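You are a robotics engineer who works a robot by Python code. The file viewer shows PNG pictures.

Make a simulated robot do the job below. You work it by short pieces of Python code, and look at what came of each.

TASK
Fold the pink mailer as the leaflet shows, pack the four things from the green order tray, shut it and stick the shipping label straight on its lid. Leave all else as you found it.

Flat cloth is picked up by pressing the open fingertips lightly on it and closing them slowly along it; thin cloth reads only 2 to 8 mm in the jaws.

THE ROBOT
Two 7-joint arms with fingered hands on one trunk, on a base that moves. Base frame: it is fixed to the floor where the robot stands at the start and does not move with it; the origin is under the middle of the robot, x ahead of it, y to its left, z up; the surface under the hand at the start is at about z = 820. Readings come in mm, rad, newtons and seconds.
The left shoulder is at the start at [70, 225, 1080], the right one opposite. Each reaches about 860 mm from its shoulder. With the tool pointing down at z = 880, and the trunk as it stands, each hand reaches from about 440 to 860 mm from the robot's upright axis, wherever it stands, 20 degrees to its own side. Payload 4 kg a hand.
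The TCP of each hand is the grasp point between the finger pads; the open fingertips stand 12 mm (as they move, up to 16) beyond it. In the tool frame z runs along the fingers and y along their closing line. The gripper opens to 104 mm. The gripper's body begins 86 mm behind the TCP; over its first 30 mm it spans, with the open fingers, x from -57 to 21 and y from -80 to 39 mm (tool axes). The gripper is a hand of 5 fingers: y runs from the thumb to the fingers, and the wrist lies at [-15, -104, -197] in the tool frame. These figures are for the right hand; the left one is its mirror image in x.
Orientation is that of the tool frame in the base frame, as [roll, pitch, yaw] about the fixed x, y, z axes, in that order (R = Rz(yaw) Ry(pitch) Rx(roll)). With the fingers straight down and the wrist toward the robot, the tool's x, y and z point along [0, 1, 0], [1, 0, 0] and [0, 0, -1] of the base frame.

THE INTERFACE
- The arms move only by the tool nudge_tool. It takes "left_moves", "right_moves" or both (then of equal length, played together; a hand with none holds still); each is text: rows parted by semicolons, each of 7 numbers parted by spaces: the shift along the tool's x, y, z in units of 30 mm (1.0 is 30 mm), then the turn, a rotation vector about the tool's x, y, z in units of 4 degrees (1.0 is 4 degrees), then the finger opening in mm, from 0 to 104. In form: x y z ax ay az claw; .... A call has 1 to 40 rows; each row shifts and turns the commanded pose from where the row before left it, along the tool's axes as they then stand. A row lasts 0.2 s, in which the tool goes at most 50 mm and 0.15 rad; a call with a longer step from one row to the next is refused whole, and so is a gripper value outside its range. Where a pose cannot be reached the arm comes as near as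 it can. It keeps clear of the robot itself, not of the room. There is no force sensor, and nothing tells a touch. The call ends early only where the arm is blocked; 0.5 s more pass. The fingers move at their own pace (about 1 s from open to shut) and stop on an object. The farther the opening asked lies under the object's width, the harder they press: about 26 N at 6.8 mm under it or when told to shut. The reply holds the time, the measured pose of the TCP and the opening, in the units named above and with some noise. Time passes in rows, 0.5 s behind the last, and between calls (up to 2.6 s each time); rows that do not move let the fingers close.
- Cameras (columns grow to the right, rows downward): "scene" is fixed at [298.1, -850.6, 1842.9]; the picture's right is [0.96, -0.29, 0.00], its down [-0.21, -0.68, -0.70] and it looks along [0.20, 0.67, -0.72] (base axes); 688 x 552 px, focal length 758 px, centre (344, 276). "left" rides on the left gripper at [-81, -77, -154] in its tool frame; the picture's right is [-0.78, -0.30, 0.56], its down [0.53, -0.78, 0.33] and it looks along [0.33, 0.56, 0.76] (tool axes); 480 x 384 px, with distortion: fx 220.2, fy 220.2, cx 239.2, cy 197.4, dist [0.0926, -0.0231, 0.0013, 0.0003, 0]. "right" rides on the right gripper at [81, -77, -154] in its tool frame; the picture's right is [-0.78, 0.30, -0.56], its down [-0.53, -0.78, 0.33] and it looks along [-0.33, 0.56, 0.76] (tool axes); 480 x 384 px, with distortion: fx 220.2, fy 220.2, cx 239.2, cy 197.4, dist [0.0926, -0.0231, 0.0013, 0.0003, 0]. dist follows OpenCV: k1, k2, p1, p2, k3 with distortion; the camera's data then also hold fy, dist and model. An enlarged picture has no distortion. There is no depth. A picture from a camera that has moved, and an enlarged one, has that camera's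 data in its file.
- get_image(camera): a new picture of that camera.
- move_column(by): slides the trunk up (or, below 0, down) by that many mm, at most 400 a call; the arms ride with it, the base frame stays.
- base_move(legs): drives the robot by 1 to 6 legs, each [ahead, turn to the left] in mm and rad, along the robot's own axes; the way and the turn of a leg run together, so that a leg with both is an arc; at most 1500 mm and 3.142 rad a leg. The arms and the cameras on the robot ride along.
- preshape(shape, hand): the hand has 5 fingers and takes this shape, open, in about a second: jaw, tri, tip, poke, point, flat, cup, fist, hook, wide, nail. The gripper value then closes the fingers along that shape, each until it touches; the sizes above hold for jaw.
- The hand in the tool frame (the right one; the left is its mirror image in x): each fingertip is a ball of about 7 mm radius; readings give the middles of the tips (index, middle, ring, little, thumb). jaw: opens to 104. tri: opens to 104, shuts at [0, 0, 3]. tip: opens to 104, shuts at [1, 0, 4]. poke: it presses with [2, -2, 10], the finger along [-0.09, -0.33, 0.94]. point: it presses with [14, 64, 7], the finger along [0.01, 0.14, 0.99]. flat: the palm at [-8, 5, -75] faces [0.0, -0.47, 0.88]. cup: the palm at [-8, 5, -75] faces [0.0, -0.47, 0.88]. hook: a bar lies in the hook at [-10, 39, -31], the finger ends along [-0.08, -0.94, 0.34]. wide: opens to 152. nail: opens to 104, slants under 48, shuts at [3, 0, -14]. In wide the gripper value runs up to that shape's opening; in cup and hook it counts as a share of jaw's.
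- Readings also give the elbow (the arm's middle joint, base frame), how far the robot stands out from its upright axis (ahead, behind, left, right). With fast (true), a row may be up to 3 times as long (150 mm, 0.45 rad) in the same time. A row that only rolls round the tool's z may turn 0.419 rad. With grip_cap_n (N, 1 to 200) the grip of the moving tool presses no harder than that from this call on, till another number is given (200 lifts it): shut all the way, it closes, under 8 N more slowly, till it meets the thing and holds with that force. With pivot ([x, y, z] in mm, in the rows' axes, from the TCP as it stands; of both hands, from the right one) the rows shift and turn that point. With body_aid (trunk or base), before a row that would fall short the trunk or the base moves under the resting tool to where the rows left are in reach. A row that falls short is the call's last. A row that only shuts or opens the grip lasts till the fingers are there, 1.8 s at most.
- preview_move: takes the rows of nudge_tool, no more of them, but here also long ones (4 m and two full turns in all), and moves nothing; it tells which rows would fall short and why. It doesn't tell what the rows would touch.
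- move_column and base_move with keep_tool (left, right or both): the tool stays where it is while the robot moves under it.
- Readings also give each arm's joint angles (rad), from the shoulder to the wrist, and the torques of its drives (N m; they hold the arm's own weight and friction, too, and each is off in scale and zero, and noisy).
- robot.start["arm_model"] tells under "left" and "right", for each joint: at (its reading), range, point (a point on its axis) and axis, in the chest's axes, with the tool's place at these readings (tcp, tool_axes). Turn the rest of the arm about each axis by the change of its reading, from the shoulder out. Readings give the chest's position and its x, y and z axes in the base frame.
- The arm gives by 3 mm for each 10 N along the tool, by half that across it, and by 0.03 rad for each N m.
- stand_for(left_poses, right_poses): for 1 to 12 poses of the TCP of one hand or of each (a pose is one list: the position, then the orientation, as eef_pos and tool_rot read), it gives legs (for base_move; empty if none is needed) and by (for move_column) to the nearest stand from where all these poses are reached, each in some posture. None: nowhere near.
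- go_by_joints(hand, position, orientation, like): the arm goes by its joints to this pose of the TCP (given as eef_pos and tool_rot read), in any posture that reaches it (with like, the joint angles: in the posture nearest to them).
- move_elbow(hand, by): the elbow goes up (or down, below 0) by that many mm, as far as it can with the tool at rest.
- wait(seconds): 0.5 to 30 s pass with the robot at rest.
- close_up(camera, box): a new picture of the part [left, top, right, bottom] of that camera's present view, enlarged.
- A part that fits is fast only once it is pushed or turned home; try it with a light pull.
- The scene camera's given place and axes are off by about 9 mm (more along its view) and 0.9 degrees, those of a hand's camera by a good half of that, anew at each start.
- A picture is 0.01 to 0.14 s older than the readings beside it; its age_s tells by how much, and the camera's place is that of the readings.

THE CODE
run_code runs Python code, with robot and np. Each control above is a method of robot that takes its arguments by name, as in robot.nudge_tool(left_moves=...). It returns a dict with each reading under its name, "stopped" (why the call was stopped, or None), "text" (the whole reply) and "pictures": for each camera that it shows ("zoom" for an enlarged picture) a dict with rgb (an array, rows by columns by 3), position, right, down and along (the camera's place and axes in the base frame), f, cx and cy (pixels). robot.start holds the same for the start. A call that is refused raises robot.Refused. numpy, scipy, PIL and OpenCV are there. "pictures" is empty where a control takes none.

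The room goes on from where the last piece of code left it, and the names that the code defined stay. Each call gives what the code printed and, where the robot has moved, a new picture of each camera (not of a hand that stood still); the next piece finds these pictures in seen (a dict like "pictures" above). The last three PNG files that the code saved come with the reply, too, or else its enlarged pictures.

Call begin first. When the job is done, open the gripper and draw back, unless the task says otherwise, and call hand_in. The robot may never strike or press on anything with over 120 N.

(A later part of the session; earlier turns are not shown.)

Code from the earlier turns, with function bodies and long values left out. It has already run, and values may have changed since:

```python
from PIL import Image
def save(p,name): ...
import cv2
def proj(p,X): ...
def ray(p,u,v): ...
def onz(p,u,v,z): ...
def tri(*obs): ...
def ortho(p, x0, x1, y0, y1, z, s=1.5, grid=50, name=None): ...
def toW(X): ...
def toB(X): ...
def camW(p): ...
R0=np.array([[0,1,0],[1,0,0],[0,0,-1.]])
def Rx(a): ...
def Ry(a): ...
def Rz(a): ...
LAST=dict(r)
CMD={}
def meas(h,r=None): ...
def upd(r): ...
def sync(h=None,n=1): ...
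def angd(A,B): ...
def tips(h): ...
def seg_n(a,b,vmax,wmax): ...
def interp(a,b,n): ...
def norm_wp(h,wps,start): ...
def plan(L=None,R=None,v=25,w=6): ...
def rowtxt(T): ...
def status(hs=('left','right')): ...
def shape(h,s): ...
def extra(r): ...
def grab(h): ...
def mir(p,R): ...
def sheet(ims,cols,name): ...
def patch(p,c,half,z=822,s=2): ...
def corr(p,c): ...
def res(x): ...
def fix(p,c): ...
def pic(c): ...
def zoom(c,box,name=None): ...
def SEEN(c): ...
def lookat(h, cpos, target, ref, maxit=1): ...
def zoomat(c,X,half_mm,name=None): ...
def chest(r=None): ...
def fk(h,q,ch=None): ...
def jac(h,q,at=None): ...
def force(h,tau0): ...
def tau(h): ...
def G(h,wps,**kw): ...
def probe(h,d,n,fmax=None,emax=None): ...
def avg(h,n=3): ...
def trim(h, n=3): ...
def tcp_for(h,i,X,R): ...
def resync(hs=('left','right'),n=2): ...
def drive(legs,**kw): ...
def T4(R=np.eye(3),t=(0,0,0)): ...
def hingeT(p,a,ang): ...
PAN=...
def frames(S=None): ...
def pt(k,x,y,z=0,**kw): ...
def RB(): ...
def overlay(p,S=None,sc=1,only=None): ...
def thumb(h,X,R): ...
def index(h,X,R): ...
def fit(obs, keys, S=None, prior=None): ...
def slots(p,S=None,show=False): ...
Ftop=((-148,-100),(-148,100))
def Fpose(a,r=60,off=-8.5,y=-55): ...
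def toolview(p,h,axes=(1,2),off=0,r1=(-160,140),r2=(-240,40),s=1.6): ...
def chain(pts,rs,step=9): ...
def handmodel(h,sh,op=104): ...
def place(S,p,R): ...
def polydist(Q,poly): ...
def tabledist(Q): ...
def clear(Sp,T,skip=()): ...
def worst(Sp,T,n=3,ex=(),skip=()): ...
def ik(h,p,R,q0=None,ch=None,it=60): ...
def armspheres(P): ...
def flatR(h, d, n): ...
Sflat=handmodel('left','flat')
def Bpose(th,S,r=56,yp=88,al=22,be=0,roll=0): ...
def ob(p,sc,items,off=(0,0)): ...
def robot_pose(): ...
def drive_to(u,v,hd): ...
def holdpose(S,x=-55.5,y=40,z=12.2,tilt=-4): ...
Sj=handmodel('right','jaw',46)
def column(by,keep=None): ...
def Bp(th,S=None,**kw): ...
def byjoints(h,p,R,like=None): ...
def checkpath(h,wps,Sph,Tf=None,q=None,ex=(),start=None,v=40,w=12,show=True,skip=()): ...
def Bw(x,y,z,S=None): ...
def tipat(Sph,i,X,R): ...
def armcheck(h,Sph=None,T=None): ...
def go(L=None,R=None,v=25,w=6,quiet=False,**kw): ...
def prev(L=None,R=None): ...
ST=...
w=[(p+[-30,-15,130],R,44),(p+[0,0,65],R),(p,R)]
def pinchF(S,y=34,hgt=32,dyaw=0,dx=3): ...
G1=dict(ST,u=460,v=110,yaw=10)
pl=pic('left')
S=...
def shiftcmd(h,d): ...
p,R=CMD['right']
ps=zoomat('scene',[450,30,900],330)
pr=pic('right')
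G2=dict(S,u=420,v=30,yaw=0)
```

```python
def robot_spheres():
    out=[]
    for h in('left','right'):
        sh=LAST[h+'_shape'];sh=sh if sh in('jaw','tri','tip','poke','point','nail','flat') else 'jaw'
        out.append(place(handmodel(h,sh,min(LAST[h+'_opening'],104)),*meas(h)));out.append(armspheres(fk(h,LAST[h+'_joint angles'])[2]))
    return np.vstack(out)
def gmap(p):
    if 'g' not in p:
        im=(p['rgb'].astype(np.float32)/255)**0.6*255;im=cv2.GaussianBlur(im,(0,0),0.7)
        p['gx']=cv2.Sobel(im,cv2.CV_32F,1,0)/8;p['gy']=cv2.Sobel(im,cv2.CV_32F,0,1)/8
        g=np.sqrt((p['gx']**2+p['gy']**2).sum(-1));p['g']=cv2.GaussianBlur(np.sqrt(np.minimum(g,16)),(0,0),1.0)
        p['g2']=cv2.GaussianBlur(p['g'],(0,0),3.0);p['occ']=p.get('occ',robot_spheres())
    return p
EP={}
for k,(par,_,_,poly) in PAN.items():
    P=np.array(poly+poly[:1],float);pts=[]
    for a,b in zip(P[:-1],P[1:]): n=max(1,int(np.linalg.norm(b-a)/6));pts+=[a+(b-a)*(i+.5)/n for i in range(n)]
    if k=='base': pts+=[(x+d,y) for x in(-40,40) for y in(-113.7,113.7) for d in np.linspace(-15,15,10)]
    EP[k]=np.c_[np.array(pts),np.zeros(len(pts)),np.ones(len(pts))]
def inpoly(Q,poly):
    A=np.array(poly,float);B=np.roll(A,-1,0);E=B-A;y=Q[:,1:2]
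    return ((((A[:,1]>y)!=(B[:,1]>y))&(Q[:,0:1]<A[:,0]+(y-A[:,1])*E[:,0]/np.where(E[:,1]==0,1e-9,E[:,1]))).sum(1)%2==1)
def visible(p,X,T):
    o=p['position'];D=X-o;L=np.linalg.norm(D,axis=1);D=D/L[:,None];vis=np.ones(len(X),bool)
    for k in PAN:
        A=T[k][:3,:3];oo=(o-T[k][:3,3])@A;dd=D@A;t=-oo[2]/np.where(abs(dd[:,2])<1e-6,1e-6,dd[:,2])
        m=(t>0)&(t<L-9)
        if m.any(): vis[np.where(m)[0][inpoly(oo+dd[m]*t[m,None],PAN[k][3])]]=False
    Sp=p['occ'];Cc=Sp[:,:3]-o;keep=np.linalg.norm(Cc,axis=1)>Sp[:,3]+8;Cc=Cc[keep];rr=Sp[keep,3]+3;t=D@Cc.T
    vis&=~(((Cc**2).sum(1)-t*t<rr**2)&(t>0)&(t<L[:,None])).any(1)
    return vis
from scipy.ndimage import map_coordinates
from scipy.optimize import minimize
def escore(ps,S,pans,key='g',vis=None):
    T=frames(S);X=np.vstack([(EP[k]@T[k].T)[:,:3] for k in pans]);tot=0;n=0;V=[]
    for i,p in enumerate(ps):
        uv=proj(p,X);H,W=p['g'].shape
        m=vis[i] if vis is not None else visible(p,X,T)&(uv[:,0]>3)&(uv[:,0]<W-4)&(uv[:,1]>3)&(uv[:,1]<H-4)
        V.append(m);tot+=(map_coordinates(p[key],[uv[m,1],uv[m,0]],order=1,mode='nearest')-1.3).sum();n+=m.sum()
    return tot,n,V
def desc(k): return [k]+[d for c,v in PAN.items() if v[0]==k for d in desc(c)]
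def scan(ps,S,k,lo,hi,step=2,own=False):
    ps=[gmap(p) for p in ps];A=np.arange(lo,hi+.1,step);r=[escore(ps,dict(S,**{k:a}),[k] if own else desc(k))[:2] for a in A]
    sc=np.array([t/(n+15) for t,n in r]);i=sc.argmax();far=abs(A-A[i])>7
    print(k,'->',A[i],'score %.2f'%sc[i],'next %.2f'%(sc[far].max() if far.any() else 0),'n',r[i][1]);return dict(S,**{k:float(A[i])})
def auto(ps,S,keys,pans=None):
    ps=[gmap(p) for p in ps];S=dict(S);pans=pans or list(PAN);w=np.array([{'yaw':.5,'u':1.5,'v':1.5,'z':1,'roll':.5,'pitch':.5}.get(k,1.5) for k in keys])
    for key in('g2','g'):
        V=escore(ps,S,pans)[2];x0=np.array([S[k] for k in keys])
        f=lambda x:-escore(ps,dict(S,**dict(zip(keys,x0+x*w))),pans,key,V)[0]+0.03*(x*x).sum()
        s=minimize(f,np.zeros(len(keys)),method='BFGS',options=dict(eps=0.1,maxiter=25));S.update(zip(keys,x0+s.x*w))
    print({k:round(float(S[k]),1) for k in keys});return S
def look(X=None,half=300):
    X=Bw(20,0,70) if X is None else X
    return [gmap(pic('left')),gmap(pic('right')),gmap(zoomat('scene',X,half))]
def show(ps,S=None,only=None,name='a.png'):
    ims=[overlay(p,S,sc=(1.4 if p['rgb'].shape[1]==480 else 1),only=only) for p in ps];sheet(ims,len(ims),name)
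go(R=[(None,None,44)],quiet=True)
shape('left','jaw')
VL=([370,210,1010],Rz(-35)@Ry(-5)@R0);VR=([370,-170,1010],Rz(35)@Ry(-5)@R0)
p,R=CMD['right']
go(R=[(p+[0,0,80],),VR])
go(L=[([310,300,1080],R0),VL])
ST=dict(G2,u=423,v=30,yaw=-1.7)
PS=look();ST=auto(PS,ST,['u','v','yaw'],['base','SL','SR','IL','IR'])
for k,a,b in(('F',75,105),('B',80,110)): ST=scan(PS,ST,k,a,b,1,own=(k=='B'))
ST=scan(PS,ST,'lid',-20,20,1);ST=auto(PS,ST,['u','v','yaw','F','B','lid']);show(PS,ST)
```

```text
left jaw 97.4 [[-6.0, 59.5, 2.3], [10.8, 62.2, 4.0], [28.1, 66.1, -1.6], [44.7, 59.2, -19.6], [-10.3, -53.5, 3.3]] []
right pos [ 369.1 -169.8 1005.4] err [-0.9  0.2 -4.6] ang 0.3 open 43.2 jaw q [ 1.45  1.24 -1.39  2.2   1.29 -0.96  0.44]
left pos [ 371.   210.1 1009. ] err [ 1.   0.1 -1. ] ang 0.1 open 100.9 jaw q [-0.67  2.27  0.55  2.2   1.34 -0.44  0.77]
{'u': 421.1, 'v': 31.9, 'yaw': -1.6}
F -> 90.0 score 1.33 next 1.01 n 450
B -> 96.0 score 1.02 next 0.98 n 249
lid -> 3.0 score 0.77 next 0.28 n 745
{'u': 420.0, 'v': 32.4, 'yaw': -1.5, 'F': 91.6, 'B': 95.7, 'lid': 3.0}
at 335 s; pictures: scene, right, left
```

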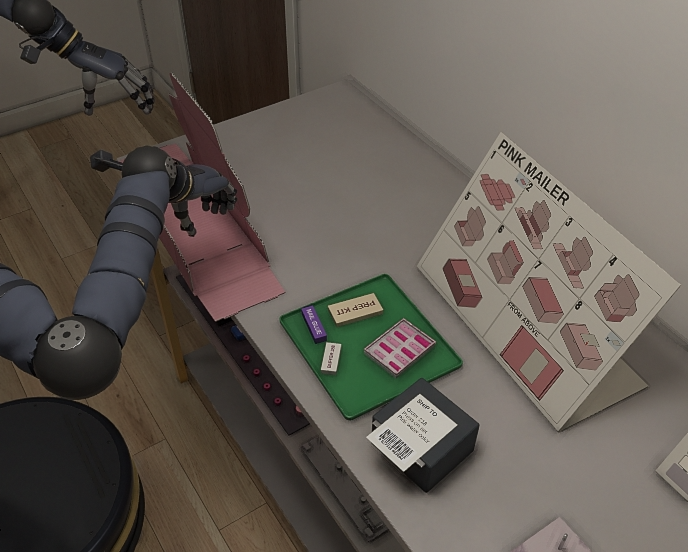

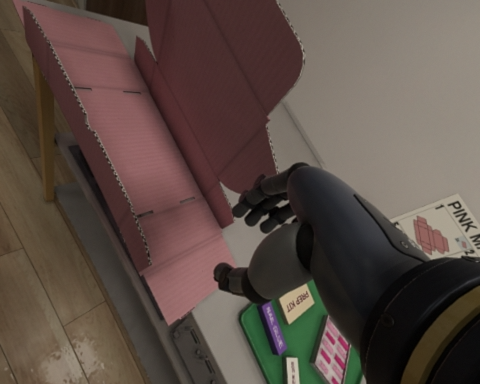

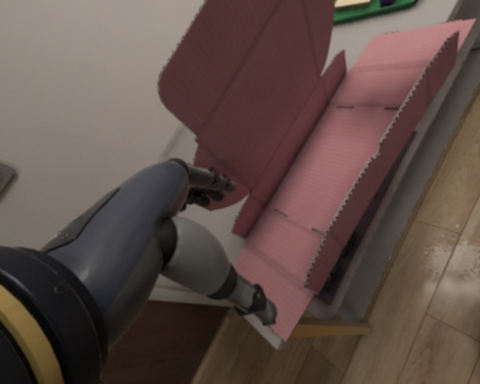

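```python
def show(ps,S=None,only=None,name='a.png'):
    ims=[overlay(p,S,sc=(1.25 if p['rgb'].shape[1]==480 else 0.87),only=only) for p in ps];sheet(ims,len(ims),name)
show(PS,ST)
armcheck('left')
pL=np.array([330,330,1120.]);RLs=Rz(-20)@R0
go(L=[(pL,RLs)])
q,e,m,P=ik('left',pL,RLs,[1.5,1.0,-1.2,2.1,1.2,-1.3,0.6]);print(q,e,m,P[3])
try: byjoints('left',pL,RLs,q)
except robot.Refused as ex: print(ex)
armcheck('left')
```

```text
left elbow [ 104.  506. 1339.] wrist [ 280.  292. 1198.] arm [(245.8, 'tuck', 20), (270.0, 'dL', 20)] hand 
left pos [ 327.2  331.  1121.2] err [-2.8  1.   1.2] ang 0.4 open 100.9 jaw q [-0.08  1.95  0.38  2.16  1.82 -0.98  0.39]
[ 1.402  1.345 -0.868  2.16   1.555 -1.458  0.458] 3.2361118359797766e-13 0.3533254031929114 [  43.618  576.131 1173.822]
[] None
left pos [ 330.9  329.9 1119.8] err [ 0.9 -0.1 -0.2] ang 0.3 open 100.9 jaw q [ 1.23  1.32 -0.7   2.17  1.51 -1.49  0.46]
left elbow [  48.  576. 1168.] wrist [ 237.  380. 1318.] arm [(368.7, 'tuck', 20), (392.9, 'dL', 20)] hand
at 340 s; pictures: scene, left, a.png
```

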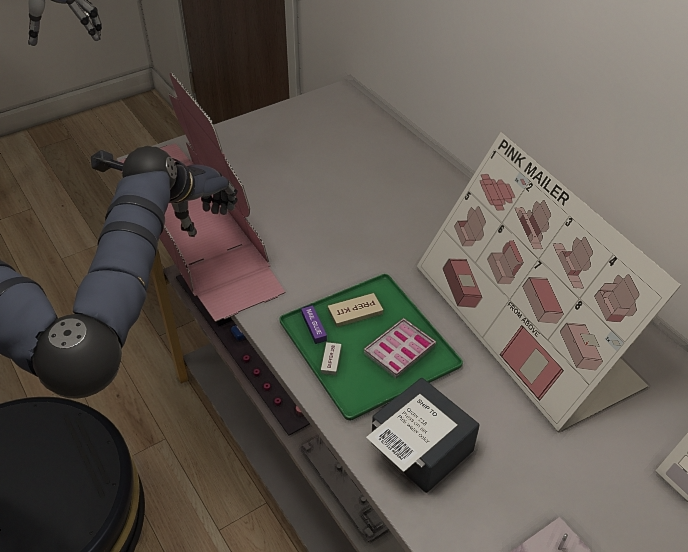

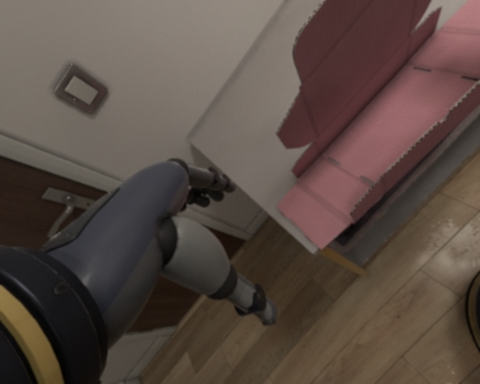

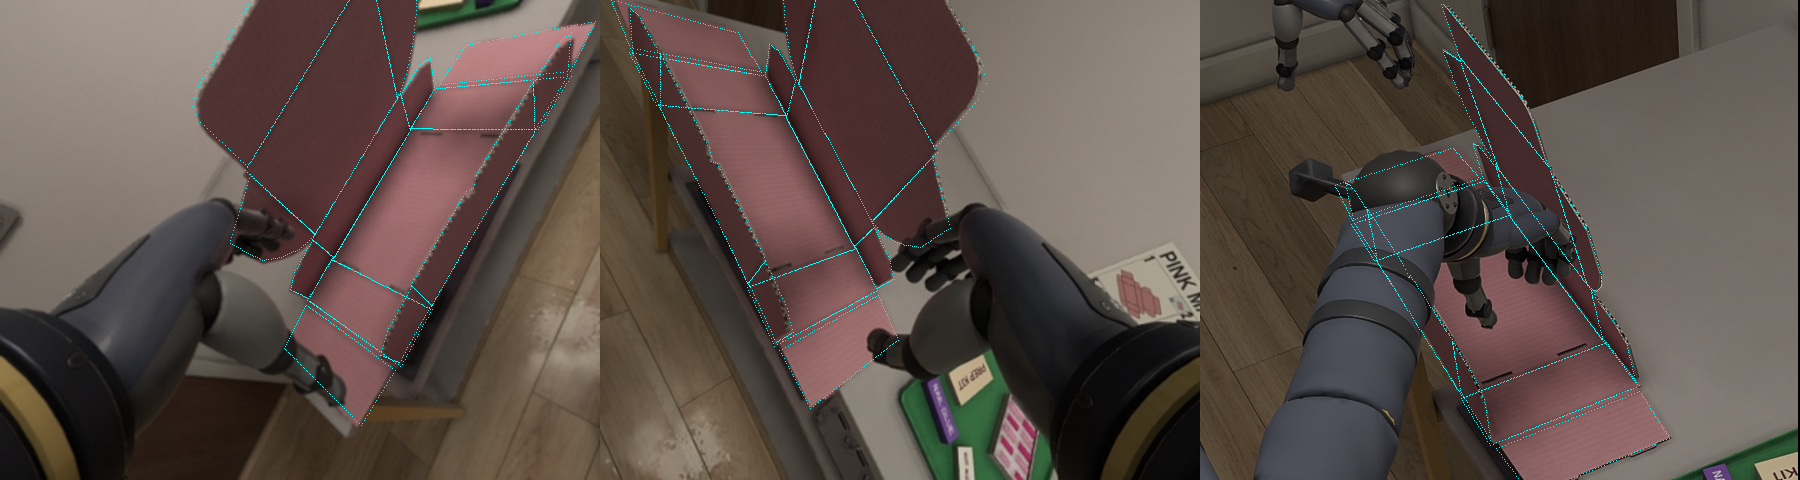

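```python
def presspose(h,x,y,yaw=75,z=12.5,S=None):
    S=S or ST;s=1 if h=='right' else -1
    return Bw(x,y,z,S),Rz(S['yaw']+s*yaw)@R0@Rx(-1.0)
Sj84={h:handmodel(h,'jaw',84) for h in('left','right')}
def between(A,B): return round(float((np.linalg.norm(A[:,None,:3]-B[None,:,:3],axis=-1)-A[:,None,3]-B[None,:,3]).min()),1)
ph,Rh=presspose('right',-8,-50)
wr=[(ph+[-20,-30,150],Rh,84),(ph+[0,0,90],),(ph+[0,0,8],)]
checkpath('right',wr,Sj84['right'],ex=range(5))
def flatdir(h,yaw,down,S=None):  # palm-down flat hand, fingers 'down' degrees below level
    return Rz((S or ST)['yaw']+yaw)@Ry(down-37.8)@R0
RLp=flatdir('left',-25,30)
wl=[tipat(Sflat,1,pt('lid',233,45,45),RLp)]+[tipat(Sflat,1,pt('lid',233,45,8.5,lid=a,B=np.interp(a,[-58,3],[89,95.7])),flatdir('left',-25,np.interp(a,[-58,3],[22,30]))) for a in(3,-12,-27,-42,-58)]
ang=[3,3,-12,-27,-42,-58]
checkpath('left',wl,Sflat,Tf=lambda i:frames(dict(ST,lid=ang[i],B=np.interp(ang[i],[-58,3],[89,95.7]))),ex=range(3))
print([between(place(Sflat,*w),place(Sj84['right'],ph,Rh)) for w in wl])
```

```text
0 q [ 1.28  0.77 -1.21  1.85  1.58 -1.13 -0.27] err 0.0 marg 0.38 (9.9, 'tuck', 22) (120.0, 'tuck', 20)
1 q [ 1.19  0.66 -1.26  1.73  1.48 -1.05 -0.31] err 0.0 marg 0.72 (0.0, 'lid', 22) (69.3, 'tuck', 20)
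2 q [ 1.06  0.64 -1.32  1.64  1.41 -0.91 -0.4 ] err 0.0 marg 0.80 (4.1, 'lid', 22) (52.0, 'dR', 20)
0 q [ 1.04  0.81 -1.26  2.33  0.6  -1.3   1.  ] err 0.0 marg 0.13 (40.4, 'dL', 47) (209.2, 'tuck', 20)
1 q [ 1.09  0.78 -1.25  2.21  0.67 -1.25  0.93] err 0.0 marg 0.30 (8.5, 'lid', 47) (177.7, 'tuck', 20)
2 q [ 1.1   0.77 -1.25  2.13  0.65 -1.18  0.9 ] err 0.0 marg 0.38 (11.7, 'lid', 47) (193.7, 'eFL', 20)
3 q [ 1.09  0.75 -1.26  2.05  0.63 -1.09  0.87] err 0.0 marg 0.47 (13.3, 'lid', 47) (176.7, 'eFL', 20)
4 q [ 1.07  0.72 -1.28  1.95  0.58 -1.    0.85] err 0.0 marg 0.56 (13.2, 'lid', 39) (154.9, 'eFL', 20)
5 q [ 1.04  0.7  -1.3   1.86  0.52 -0.9   0.85] err 0.0 marg 0.65 (11.0, 'lid', 39) (127.1, 'eFL', 20)
[62.6, 70.8, 78.5, 78.0, 72.1, 66.1]
at 340 s; pictures: none, as the robot has not moved
```

```python
ph,Rh=presspose('right',-22,-50,yaw=80)
wr=[(ph+[-25,-30,150],Rh,84),(ph+[-4,0,85],),(ph+[0,0,8],)]
checkpath('right',wr,Sj84['right'],ex=range(5))
shape('left','flat')
go(R=wr)
probe('right',[0,0,-3],7,fmax=12)
go(L=[(wl[0][0]+[-30,60,80],wl[0][1]),wl[0]])
go(L=wl[1:],v=15)
print(tips('left')[1],pt('lid',233,45,8.5,lid=-58,B=89))
ps=gmap(zoomat('scene',Bw(60,0,100),300));pl=gmap(pic('left'))
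S=scan([ps,pl],ST,'B',75,100,1,own=True);S=scan([ps,pl],S,'lid',-70,-30)
go(L=wl[-2::-1],v=20)
PS=look();ST=scan(PS,ST,'B',80,100,1,own=True);ST=scan(PS,ST,'lid',-50,10);ST=auto(PS,ST,['u','v','yaw','F','B','lid']);show(PS,ST)
```

```text
0 q [ 1.28  0.79 -1.21  1.89  1.63 -1.14 -0.34] err 0.0 marg 0.37 (25.6, 'dR', 53) (126.1, 'tuck', 20)
1 q [ 1.18  0.68 -1.27  1.76  1.52 -1.05 -0.39] err 0.0 marg 0.68 (18.8, 'lid', 22) (74.9, 'tuck', 20)
2 q [ 1.06  0.65 -1.32  1.66  1.46 -0.94 -0.49] err 0.0 marg 0.79 (20.2, 'base', 39) (56.2, 'dR', 20)
left flat 0.1 [[-11.5, 91.7, -19.0], [11.3, 103.7, -17.5], [31.9, 91.9, -17.9], [53.2, 72.0, -32.0], [-46.6, 53.0, -44.9]] []
right pos [394.8 -17.2 841.7] err [-1.8 -0.2 -0.4] ang 0.2 open 84.5 jaw q [ 1.19  0.67 -1.48  1.68  1.54 -0.85 -0.46]
cmd [396.6 -17.  839.1] meas [396.2 -17.4 838.4] F [-0.1 -0.7  1.6] tips [[6.6, 49.8, 4.1], [-10.8, 49.3, 4.3], [-0.3, -49.9, 2.7]]
cmd [396.6 -17.  836.1] meas [395.3 -17.8 835.2] F [0.4 0.1 1. ] tips [[6.6, 49.8, 4.1], [-10.8, 49.3, 4.3], [-0.3, -49.9, 2.7]]
cmd [396.6 -17.  833.1] meas [396.4 -18.5 834.8] F [ 1.9 -0.4  2.9] tips [[6.6, 49.8, 4.1], [-10.8, 49.3, 4.3], [0.1, -51.7, 3.5]]
cmd [396.6 -17.  830.1] meas [394.7 -16.1 832.8] F [ 1.8 -1.4  7.6] tips [[6.6, 49.8, 4.1], [-10.8, 49.3, 4.3], [0.1, -51.7, 3.5]]
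cmd [396.6 -17.  827.1] meas [394.9 -15.2 834.6] F [ 1.7 -1.2 11.7] tips [[6.6, 49.8, 4.1], [-11.0, 48.2, 3.3], [0.3, -52.2, 2.8]]
cmd [396.6 -17.  824.1] meas [395.3 -16.6 833.3] F [ 1.1 -1.8 16.8] tips [[6.6, 49.8, 4.1], [-11.0, 48.2, 3.3], [0.2, -51.6, 2.2]]
left pos [337.2 111.1 937.7] err [ 0.6 -2.7  0.4] ang 0.1 open 0.1 flat q [ 0.94  0.77 -1.12  2.34  0.61 -1.37  0.92]
left pos [474.2 106.7 898.6] err [-1.6 -1.1  1.1] ang 0.3 open 0.1 flat q [ 0.92  0.66 -1.12  1.87  0.54 -0.96  0.73]
[564.874  73.954 947.058] [566.845  73.471 944.653]
B -> 100.0 score 0.42 next 0.33 n 123
lid -> -44.0 score 0.02 next -0.04 n 434
left pos [337.8 113.6 939.1] err [ 1.2 -0.3  1.8] ang 0.4 open 0.1 flat q [ 0.94  0.78 -1.12  2.34  0.61 -1.37  0.92]
B -> 100.0 score 0.63 next 0.56 n 121
lid -> 2.0 score 0.13 next 0.11 n 471
{'u': 420.7, 'v': 32.1, 'yaw': -1.7, 'F': 91.3, 'B': 110.6, 'lid': -12.7}
at 358 s; pictures: scene, right, left, a.png
```

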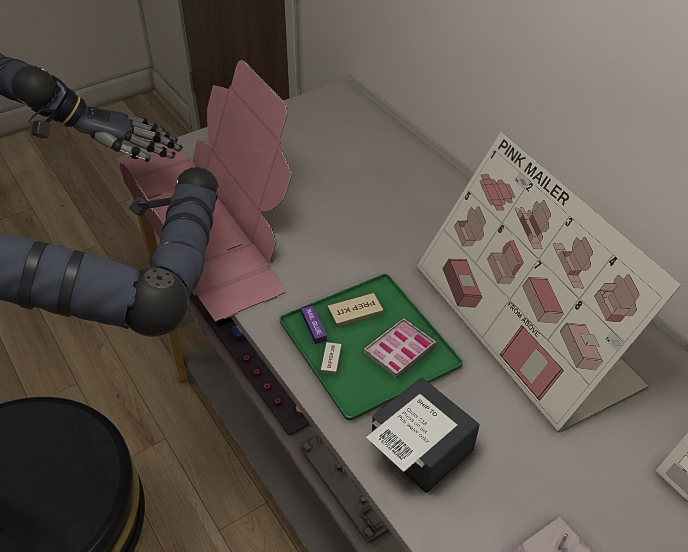

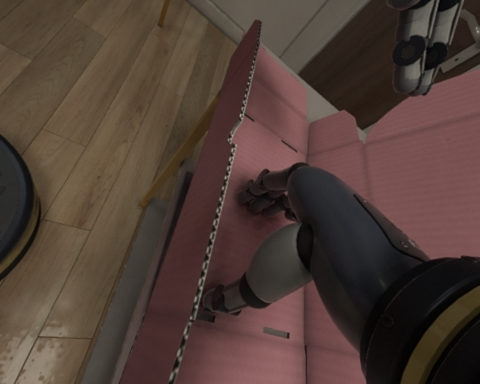

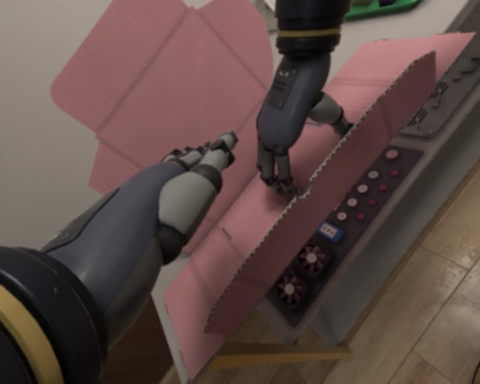

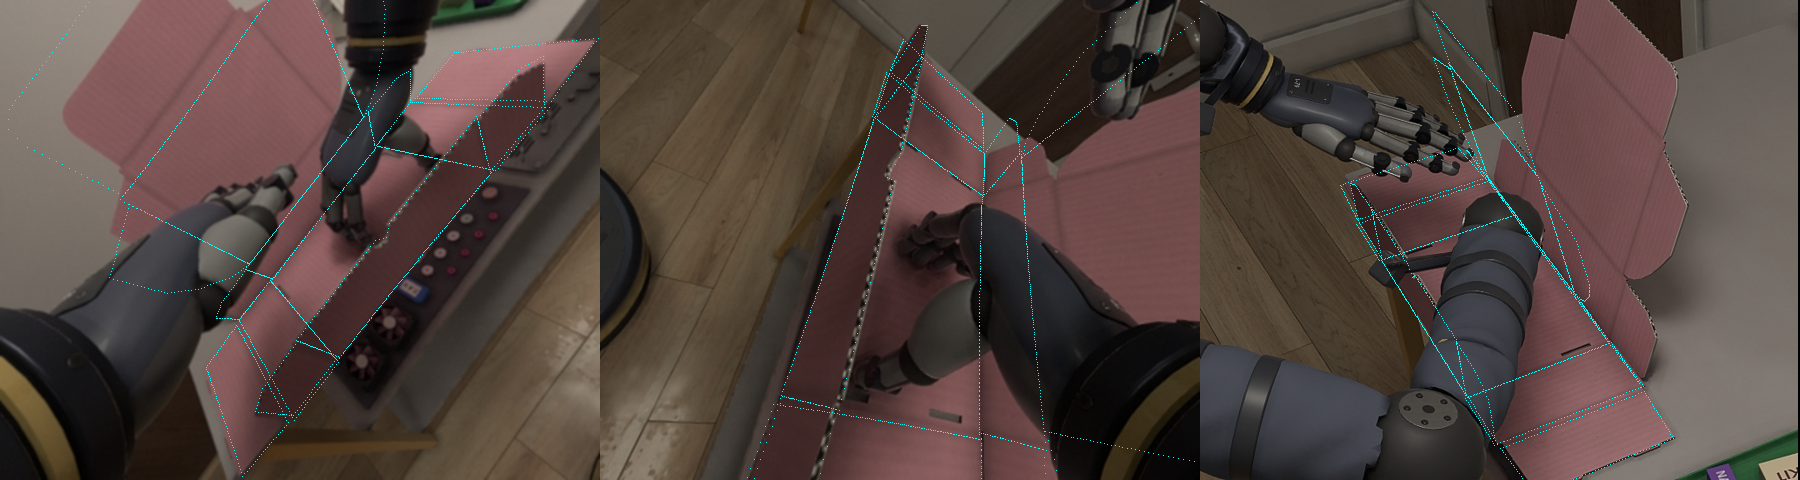

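```python
ST.update(B=70,lid=-10)
ST=scan(PS,ST,'B',45,100,1);ST=scan(PS,ST,'lid',-50,20);ST=auto(PS,ST,['u','v','yaw','F','B','lid']);show(PS,ST)
S=scan([ps,pl],ST,'B',30,80,1,own=False);S=scan([ps,pl],S,'lid',-60,10);S=auto([ps,pl],S,['B','lid']);show([pl,ps],S,name='b.png')
```

```text
B -> 75.0 score 0.61 next 0.29 n 820
lid -> -10.0 score 0.58 next 0.19 n 561
{'u': 420.8, 'v': 33.3, 'yaw': -1.5, 'F': 91.7, 'B': 66.6, 'lid': 2.5}
B -> 56.0 score 0.82 next 0.17 n 748
lid -> 2.0 score 0.71 next 0.12 n 506
{'B': 57.0, 'lid': 1.1}
at 358 s; pictures: a.png, b.png
```

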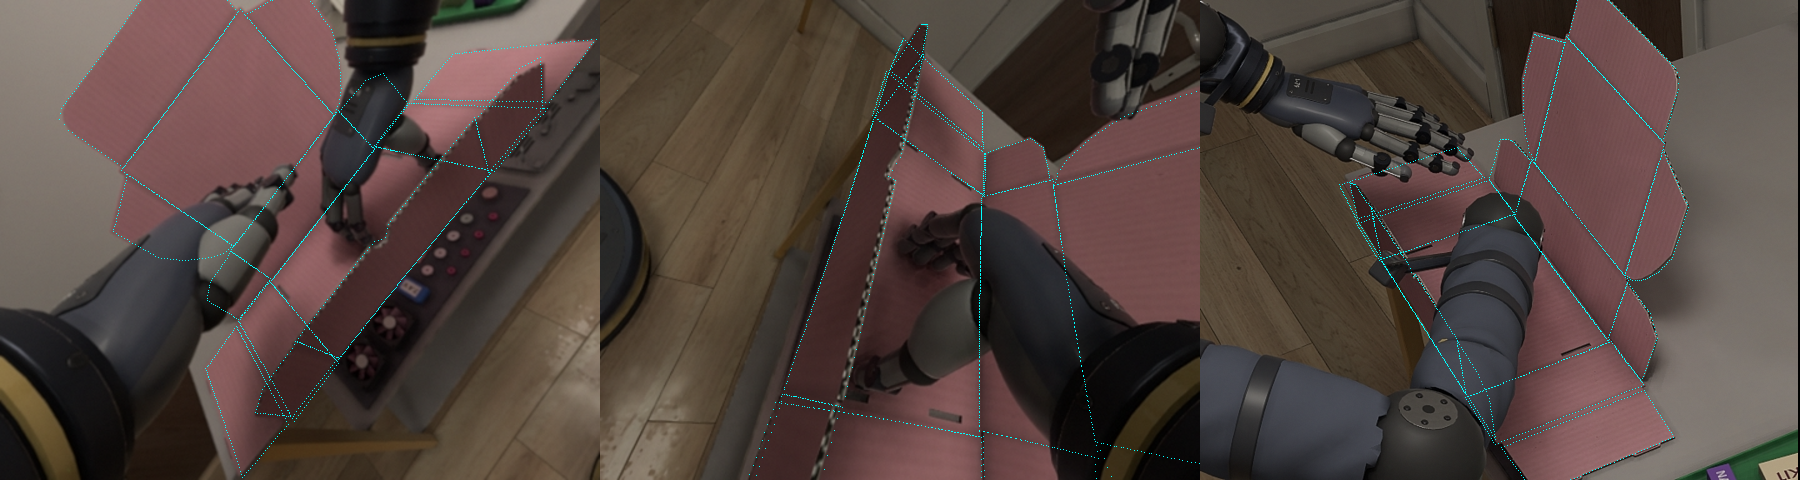

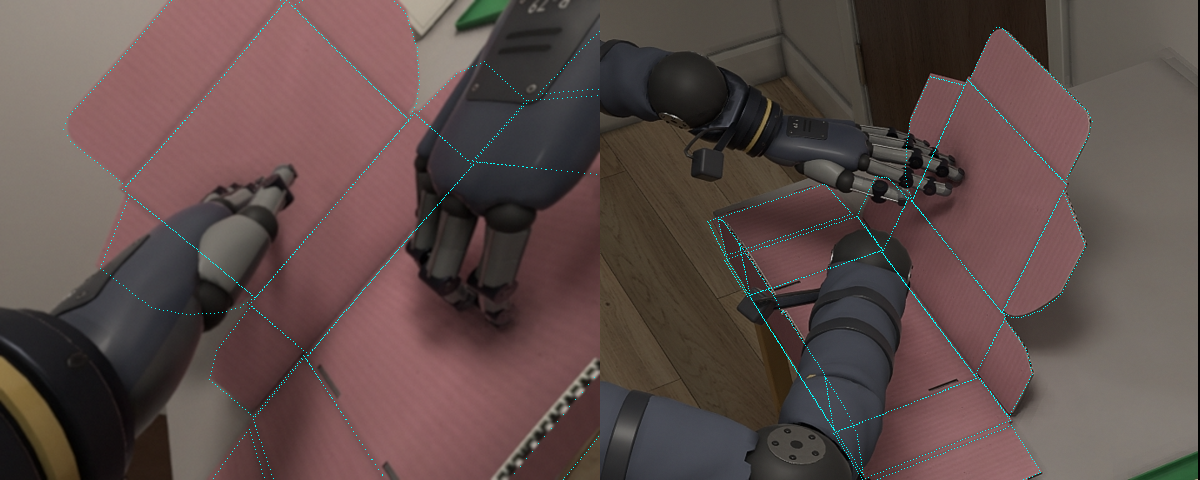

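```python
go(R=[(CMD['right'][0]+[0,0,110],),([300,-130,1000],Rz(20)@R0)],L=[None,([330,300,1000],flatdir('left',-15,35))])
drive([[90,0]])
def Bp(th,S=None,**kw):
    d=dict(yp=25,be=np.interp(th,[66,110],[-24,-18]),al=np.interp(th,[66,100],[20,28]));d.update(kw)
    return Bpose(th,S or ST,**d)
RBk=Bp(60)[1]
wl=[tipat(Sflat,1,Bw(110,270,130),Rz(35)@Bp(105)[1]),tipat(Sflat,1,Bw(140,230,60),Rz(15)@RBk),Bp(58,yp=130),Bp(58)]
q=checkpath('left',wl,Sflat)
an=[66,80,95,110,125,138]
checkpath('left',[Bp(a) for a in an],Sflat,Tf=lambda i:frames(dict(ST,B=an[i])),q=q,start=(*wl[-1],104),ex=range(3),skip=('B','lid','dL'))
print(prev(L=wl+[Bp(a) for a in an]))
p,R=holdpose(ST,x=-55,y=25);wr=[(p+[0,0,100],R,46),(p+[0,0,10],)]
checkpath('right',wr,Sj,ex=range(5));print(prev(R=wr))
```

```text
left pos [ 329.5  300.8 1001.3] err [-0.5  0.8  1.3] ang 0.2 open 0.1 flat q [ 0.96  1.38 -0.86  2.36  1.14 -1.17  0.7 ]
right pos [ 300.4 -129.5 1001.3] err [0.4 0.5 1.3] ang 0.3 open 85.8 jaw q [ 1.47  1.11 -1.37  2.48  1.06 -1.33  1.06]
[] None [-22.415  32.372] 0.24281826366305193
0 q [ 1.07  1.06 -1.15  1.12  2.51 -1.62 -0.14] err 0.0 marg 0.31 (87.1, 'dL', 0) (290.8, 'table', 20)
1 q [ 1.12  0.6  -1.21  0.43  2.63 -1.88  0.26] err 106.0 marg 0.00 (28.4, 'table', 3) (191.4, 'table', 20)
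2 q [ 1.18  0.23 -1.26  0.03  2.52 -2.01  0.15] err 129.5 marg 0.00 (7.1, 'eBL', 2) (106.9, 'table', 20)
3 q [ 1.1   0.25 -1.25  0.43  2.57 -1.88  0.31] err 103.5 marg 0.00 (7.1, 'B', 2) (55.3, 'dL', 19)
0 q [ 1.19  0.06 -1.32  0.03  2.5  -2.01  0.03] err 71.9 marg 0.00 (15.4, 'table', 3) (35.9, 'dL', 18)
1 q [ 1.2   0.05 -1.44  0.04  2.49 -2.01 -0.23] err 65.5 marg 0.00 (16.4, 'table', 3) (25.3, 'dL', 17)
2 q [ 1.21  0.3  -1.52  0.56  2.52 -1.92 -0.31] err 43.1 marg 0.00 (19.4, 'table', 3) (28.3, 'dL', 15)
3 q [ 1.19  0.49 -1.45  0.96  2.39 -1.67 -0.38] err 0.0 marg 0.23 (21.7, 'table', 3) (85.4, 'dL', 16)
4 q [ 1.13  0.65 -1.37  1.29  2.22 -1.45 -0.42] err 0.0 marg 0.45 (21.5, 'base', 3) (115.0, 'dL', 18)
5 q [ 1.07  0.76 -1.33  1.51  2.08 -1.26 -0.46] err 0.0 marg 0.65 (21.6, 'base', 3) (126.0, 'dL', 20)
left hand would fall short: row 9, 10, 11, 12, 13, 14, 15, 16, 17, 18, 19, 20 (row 9: joint 6 at its end (1 is at the shoulder); short by 4.0 mm and 0.035 rad; another posture of the arm reaches the last pose; with body_aid the robot looks for a place from which the rows are in reach)
0 q [ 1.51  0.2  -1.73  2.24  0.79 -1.82  2.03] err 0.0 marg 0.03 (45.0, 'F', 57) (200.2, 'F', 17)
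1 q [ 1.28  0.21 -1.85  2.14  0.5  -1.77  2.  ] err 0.0 marg 0.22 (2.9, 'F', 57) (119.3, 'F', 17)
every row is in reach
at 365 s; pictures: scene, right, left
```

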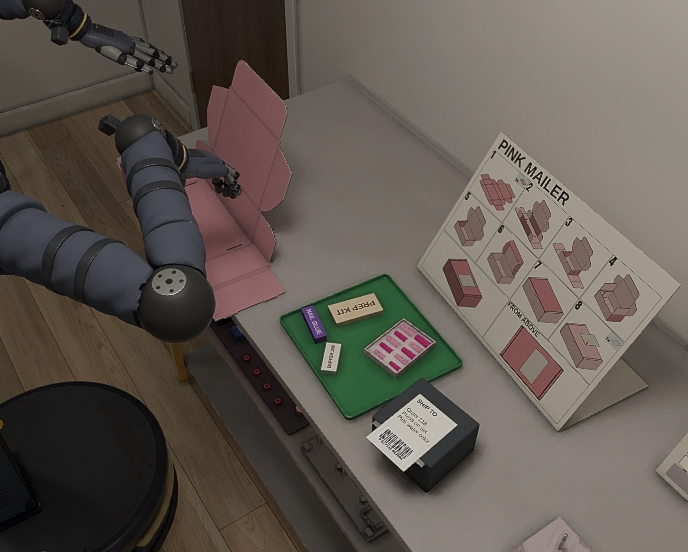

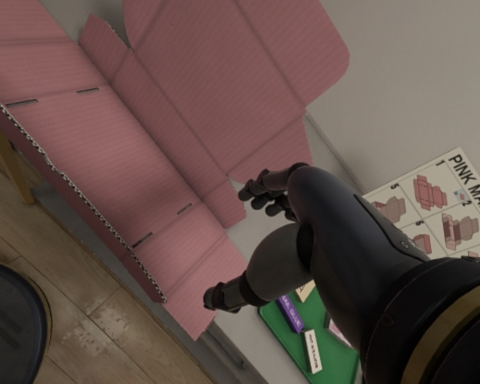

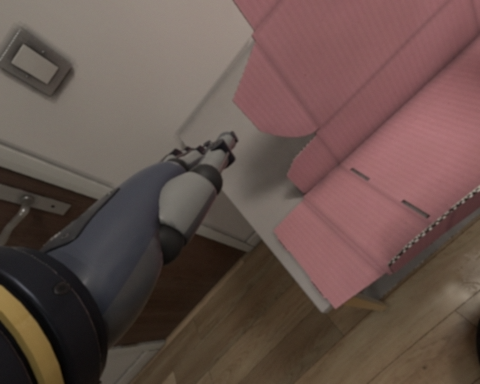

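```python
drive([[-80,0]])
shape('left','jaw')
Sj104=handmodel('left','jaw',104)
def pull(a,off=-8.5): return tipat(Sj104,1,pt('tuck',338,60,off,B=a,lid=0),RB()@Rz(-15)@Ry(np.interp(a,[66,110],[-30,-12]))@R0)
p0=pull(67,-20)
wl=[([400,200,1180],Rz(-15)@Ry(-20)@R0),(p0[0]+[-25,0,60],p0[1]),p0]
q=checkpath('left',wl,Sj104)
an=[70,80,90,100,108]
checkpath('left',[pull(a) for a in an],Sj104,Tf=lambda i:frames(dict(ST,B=an[i]-5,lid=0)),q=q,start=(*wl[-1],104),ex=range(3))
p,R=holdpose(ST,x=-55,y=0);wr=[(p+[0,0,100],R,46),(p+[0,0,10],)]
print([between(place(Sj104,*pull(a)),np.vstack([place(Sj,p,R),armspheres(ik('right',p,R)[3])])) for a in an])
print(prev(L=wl+[pull(a) for a in an]));print(prev(R=wr))
```

```text
[] None [-104.41    28.345] 0.3574098226892135
left jaw 99.3 [[-5.9, 58.5, 3.1], [11.2, 62.5, 4.2], [28.3, 63.7, -0.5], [44.2, 58.8, -20.3], [-9.2, -52.7, 3.7]] []
0 q [ 1.46  0.92 -0.85  2.24  1.08 -1.53  0.89] err 0.0 marg 0.16 (156.2, 'eFL', 0) (335.0, 'eFL', 20)
1 q [ 1.31  0.59 -1.14  1.88  0.52 -1.17  0.97] err 0.0 marg 0.32 (18.9, 'tuck', 1) (238.3, 'tuck', 20)
2 q [ 1.23  0.58 -1.21  1.78  0.41 -1.02  1.  ] err 0.0 marg 0.68 (-8.1, 'tuck', 0) (197.2, 'tuck', 20)
0 q [ 1.25  0.61 -1.21  1.87  0.44 -1.1   1.02] err 0.0 marg 0.64 (13.0, 'tuck', 39) (212.3, 'eFL', 17)
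1 q [ 1.29  0.64 -1.19  2.01  0.56 -1.26  1.03] err 0.0 marg 0.50 (-6.7, 'tuck', 3) (209.6, 'tuck', 20)
2 q [ 1.33  0.65 -1.16  2.13  0.66 -1.41  1.06] err 0.0 marg 0.38 (-8.0, 'tuck', 38) (200.4, 'tuck', 20)
3 q [ 1.35  0.66 -1.14  2.25  0.75 -1.54  1.12] err 0.0 marg 0.26 (-3.8, 'tuck', 30) (192.0, 'tuck', 20)
4 q [ 1.35  0.65 -1.13  2.33  0.82 -1.64  1.18] err 0.0 marg 0.18 (-2.2, 'tuck', 3) (199.7, 'tuck', 20)
[119.1, 119.7, 96.6, 56.3, 28.5]
every row is in reach
every row is in reach
at 368 s; pictures: scene, right, left
```

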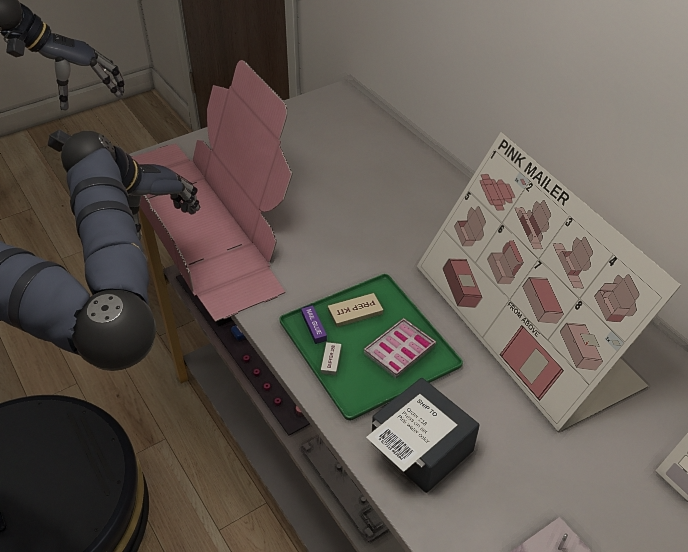

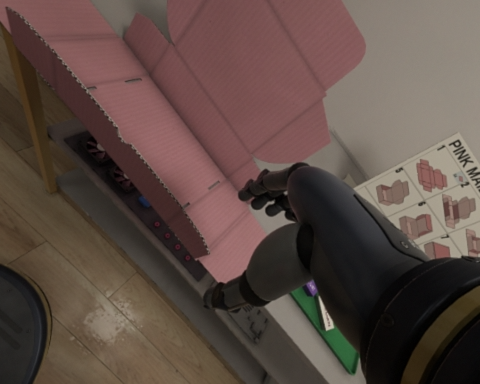

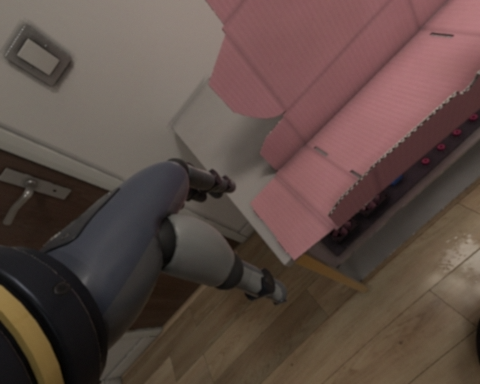

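```python
def pull(a,off=-8.5,x=345): return tipat(Sj104,1,pt('tuck',x,65,off,B=a,lid=0),RB()@Rz(-8)@Ry(np.interp(a,[66,110],[-15,-5]))@R0)
wl=[([400,200,1180],Rz(-15)@Ry(-15)@R0,104),pull(67,-30,410),pull(67,-30)]
q=checkpath('left',wl,Sj104)
print(prev(L=wl+[pull(a) for a in an]))
go(R=wr,v=20);probe('right',[0,0,-3],7,fmax=12)
go(L=wl)
go(L=[pull(a) for a in (70,80,90,100,105)],v=15)
ps=gmap(zoomat('scene',Bw(40,0,120),300));pl=gmap(pic('left'));pr=gmap(pic('right'))
S=scan([ps,pl,pr],dict(ST,lid=3),'B',70,115,1);S=auto([ps,pl,pr],S,['B','lid','tuck']);show([pl,pr,ps],S,name='b.png')
```

```text
0 q [ 1.5   0.88 -0.86  2.17  1.15 -1.6   0.86] err 0.0 marg 0.17 (155.4, 'eFL', 0) (335.0, 'eFL', 20)
1 q [ 1.49  0.38 -1.16  1.44  0.79 -1.3   0.81] err 0.0 marg 0.43 (35.2, 'tuck', 0) (199.4, 'tuck', 20)
2 q [ 1.39  0.45 -1.21  1.59  0.69 -1.28  0.92] err 0.0 marg 0.72 (-9.7, 'tuck', 28) (183.6, 'tuck', 20)
every row is in reach
right pos [366.3  34.7 845.2] err [0.5 0.1 1.4] ang 0.2 open 46.3 jaw q [ 1.21  0.35 -1.69  2.    0.46 -1.61  1.73]
cmd [365.8  34.7 840.8] meas [366.1  34.3 841. ] F [ 0.3 -1.2  1.2] tips [[6.4, 30.4, 4.0], [-10.4, 29.7, 3.5], [0.4, -29.5, 3.8]]
cmd [365.8  34.7 837.8] meas [366.1  34.9 837.5] F [-0.3 -1.5  1.7] tips [[6.4, 30.4, 4.0], [-10.4, 29.7, 3.5], [0.4, -29.5, 3.8]]
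cmd [365.8  34.7 834.8] meas [365.3  35.3 836.1] F [ 0.2 -1.5  1. ] tips [[6.4, 30.4, 4.0], [-10.4, 29.7, 3.5], [0.4, -29.5, 3.8]]
cmd [365.8  34.7 831.8] meas [365.7  34.7 832.3] F [ 1.1 -1.2  2.1] tips [[6.4, 30.4, 4.0], [-10.4, 29.7, 3.5], [0.4, -29.5, 3.8]]
cmd [365.8  34.7 828.8] meas [365.8  34.9 831.9] F [ 1.2 -1.7  7.6] tips [[6.4, 30.4, 4.0], [-11.4, 30.1, 2.4], [0.4, -29.5, 3.8]]
cmd [365.8  34.7 825.8] meas [365.7  35.  831.9] F [ 1.2 -0.1 12.6] tips [[6.2, 29.2, 3.9], [-11.7, 29.8, 4.0], [0.4, -29.5, 3.8]]
left pos [ 573.1   93.4 1046.4] err [1.1 1.8 0.1] ang 0.0 open 104.1 jaw q [ 1.32  0.42 -1.11  1.58  0.65 -1.32  0.86]
left pos [ 376.1   97.6 1081.6] err [-0.9  0.9  0.3] ang 0.4 open 104.2 jaw q [ 1.38  0.54 -1.06  2.2   0.9  -1.81  1.21]
B -> 104.0 score 0.81 next 0.68 n 1151
{'B': 106.9, 'lid': -1.3, 'tuck': 3.4}
at 385 s; pictures: scene, right, left, b.png
```

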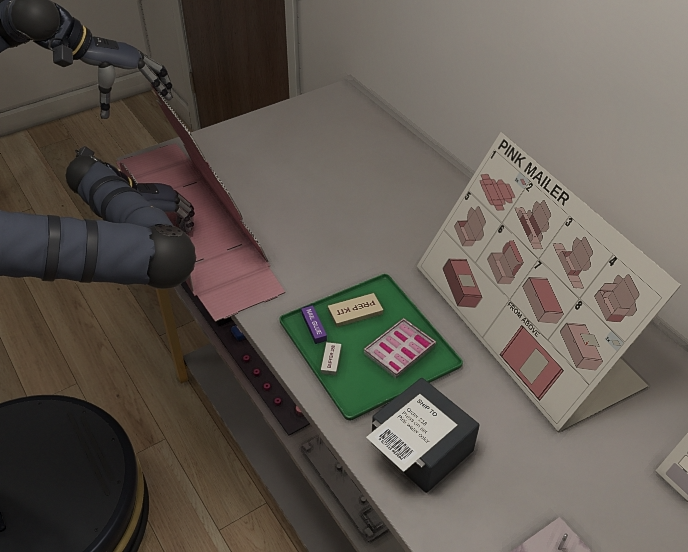

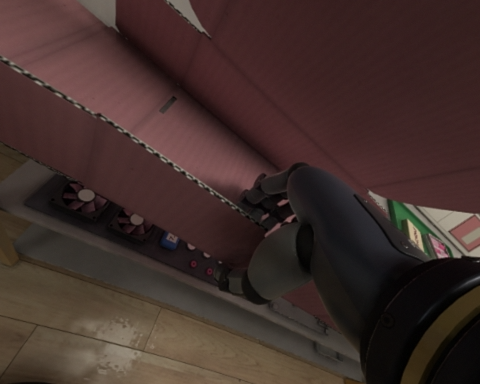

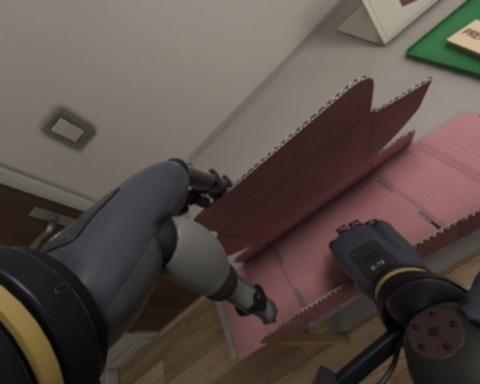

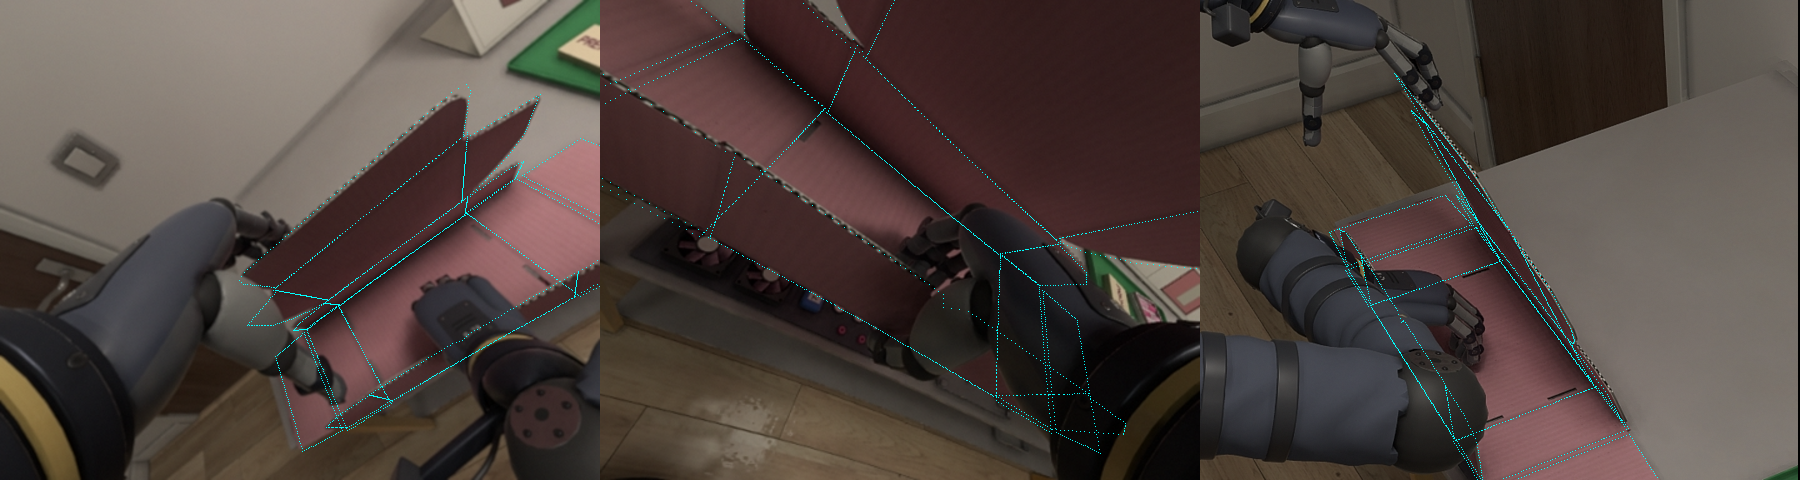

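```python
go(L=[pull(a) for a in (100,94,88)],v=10)
ps=gmap(zoomat('scene',Bw(40,0,120),300));pl=gmap(pic('left'));pr=gmap(pic('right'))
S=scan([ps,pl,pr],dict(ST,lid=0),'B',70,115,1);S=auto([ps,pl,pr],S,['B','lid','tuck']);show([pl,pr,ps],S,name='b.png')
```

```text
left pos [ 457.6   96.1 1084.9] err [1.  1.4 1.1] ang 0.2 open 104.1 jaw q [ 1.4   0.52 -1.1   1.96  0.81 -1.62  1.05]
B -> 111.0 score 1.16 next 0.94 n 1093
{'B': 110.6, 'lid': 0.8, 'tuck': -0.1}
at 387 s; pictures: scene, left, b.png
```

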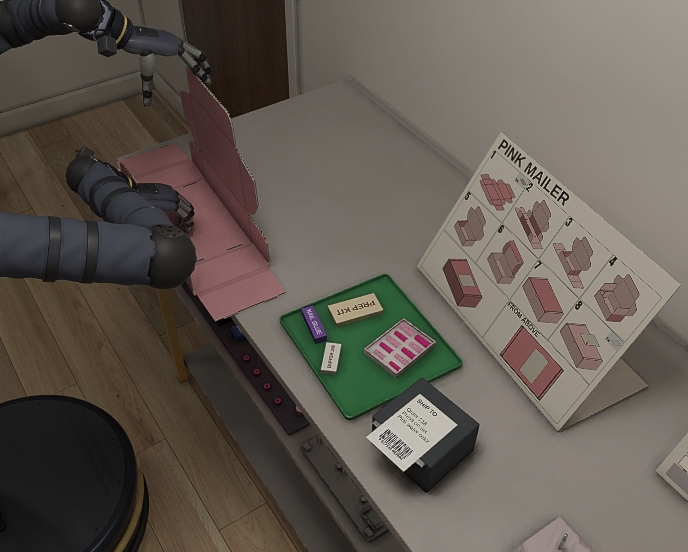

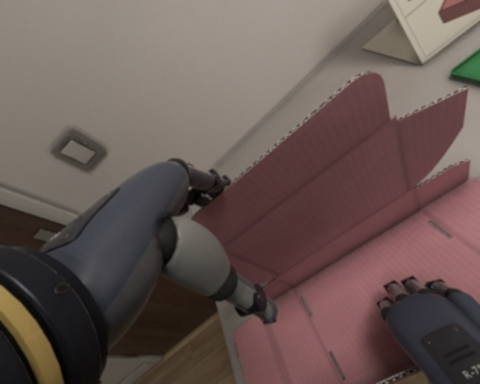

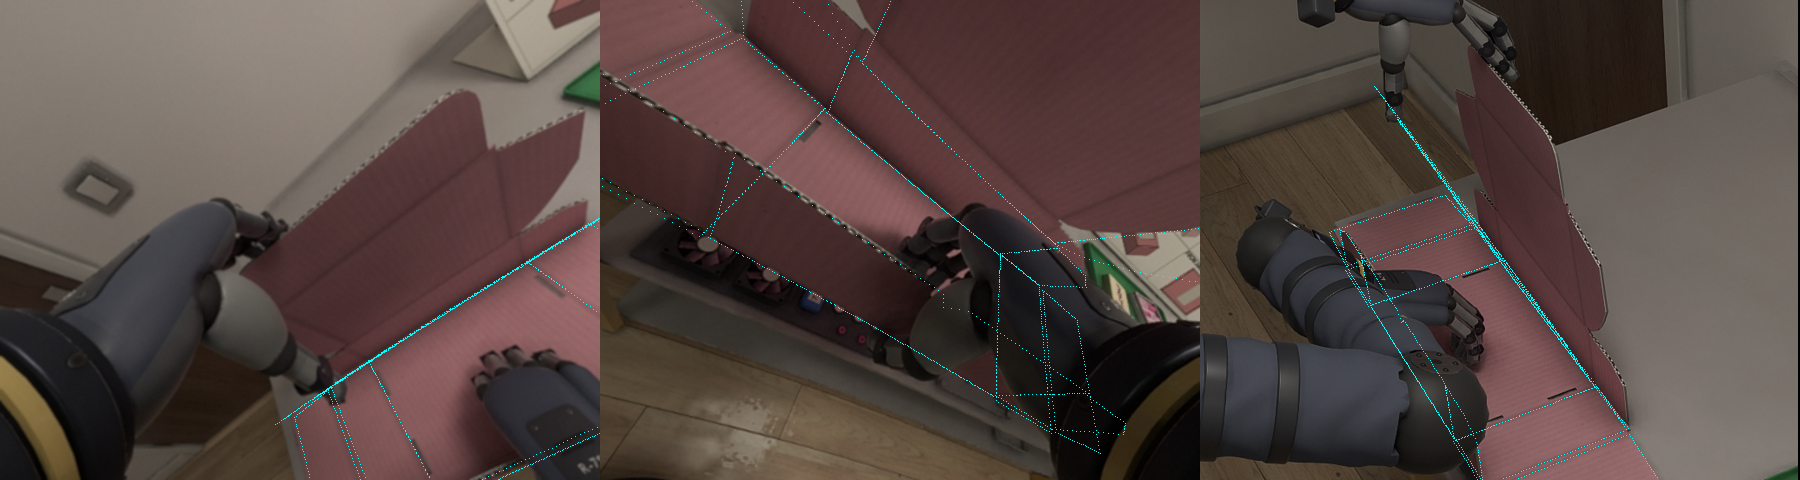

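```python
S=scan([ps,pl,pr],dict(ST,lid=1),'B',70,100,1)
go(L=[pull(a) for a in (82,76,72)],v=10)
ps=gmap(zoomat('scene',Bw(40,0,120),300));pl=gmap(pic('left'));pr=gmap(pic('right'))
S=scan([ps,pl,pr],dict(ST,lid=1),'B',60,100,1);S=auto([ps,pl,pr],S,['B','lid','tuck']);show([pl,pr,ps],S,name='b.png')
```

```text
B -> 90.0 score 1.02 next 0.38 n 1140
left pos [ 528.5   93.9 1063.1] err [-1.8  1.2 -1.7] ang 0.2 open 104.1 jaw q [ 1.36  0.48 -1.14  1.75  0.71 -1.42  0.96]
B -> 85.0 score 0.93 next 0.47 n 1072
{'B': 83.9, 'lid': 3.0, 'tuck': -0.1}
at 389 s; pictures: scene, left, b.png
```

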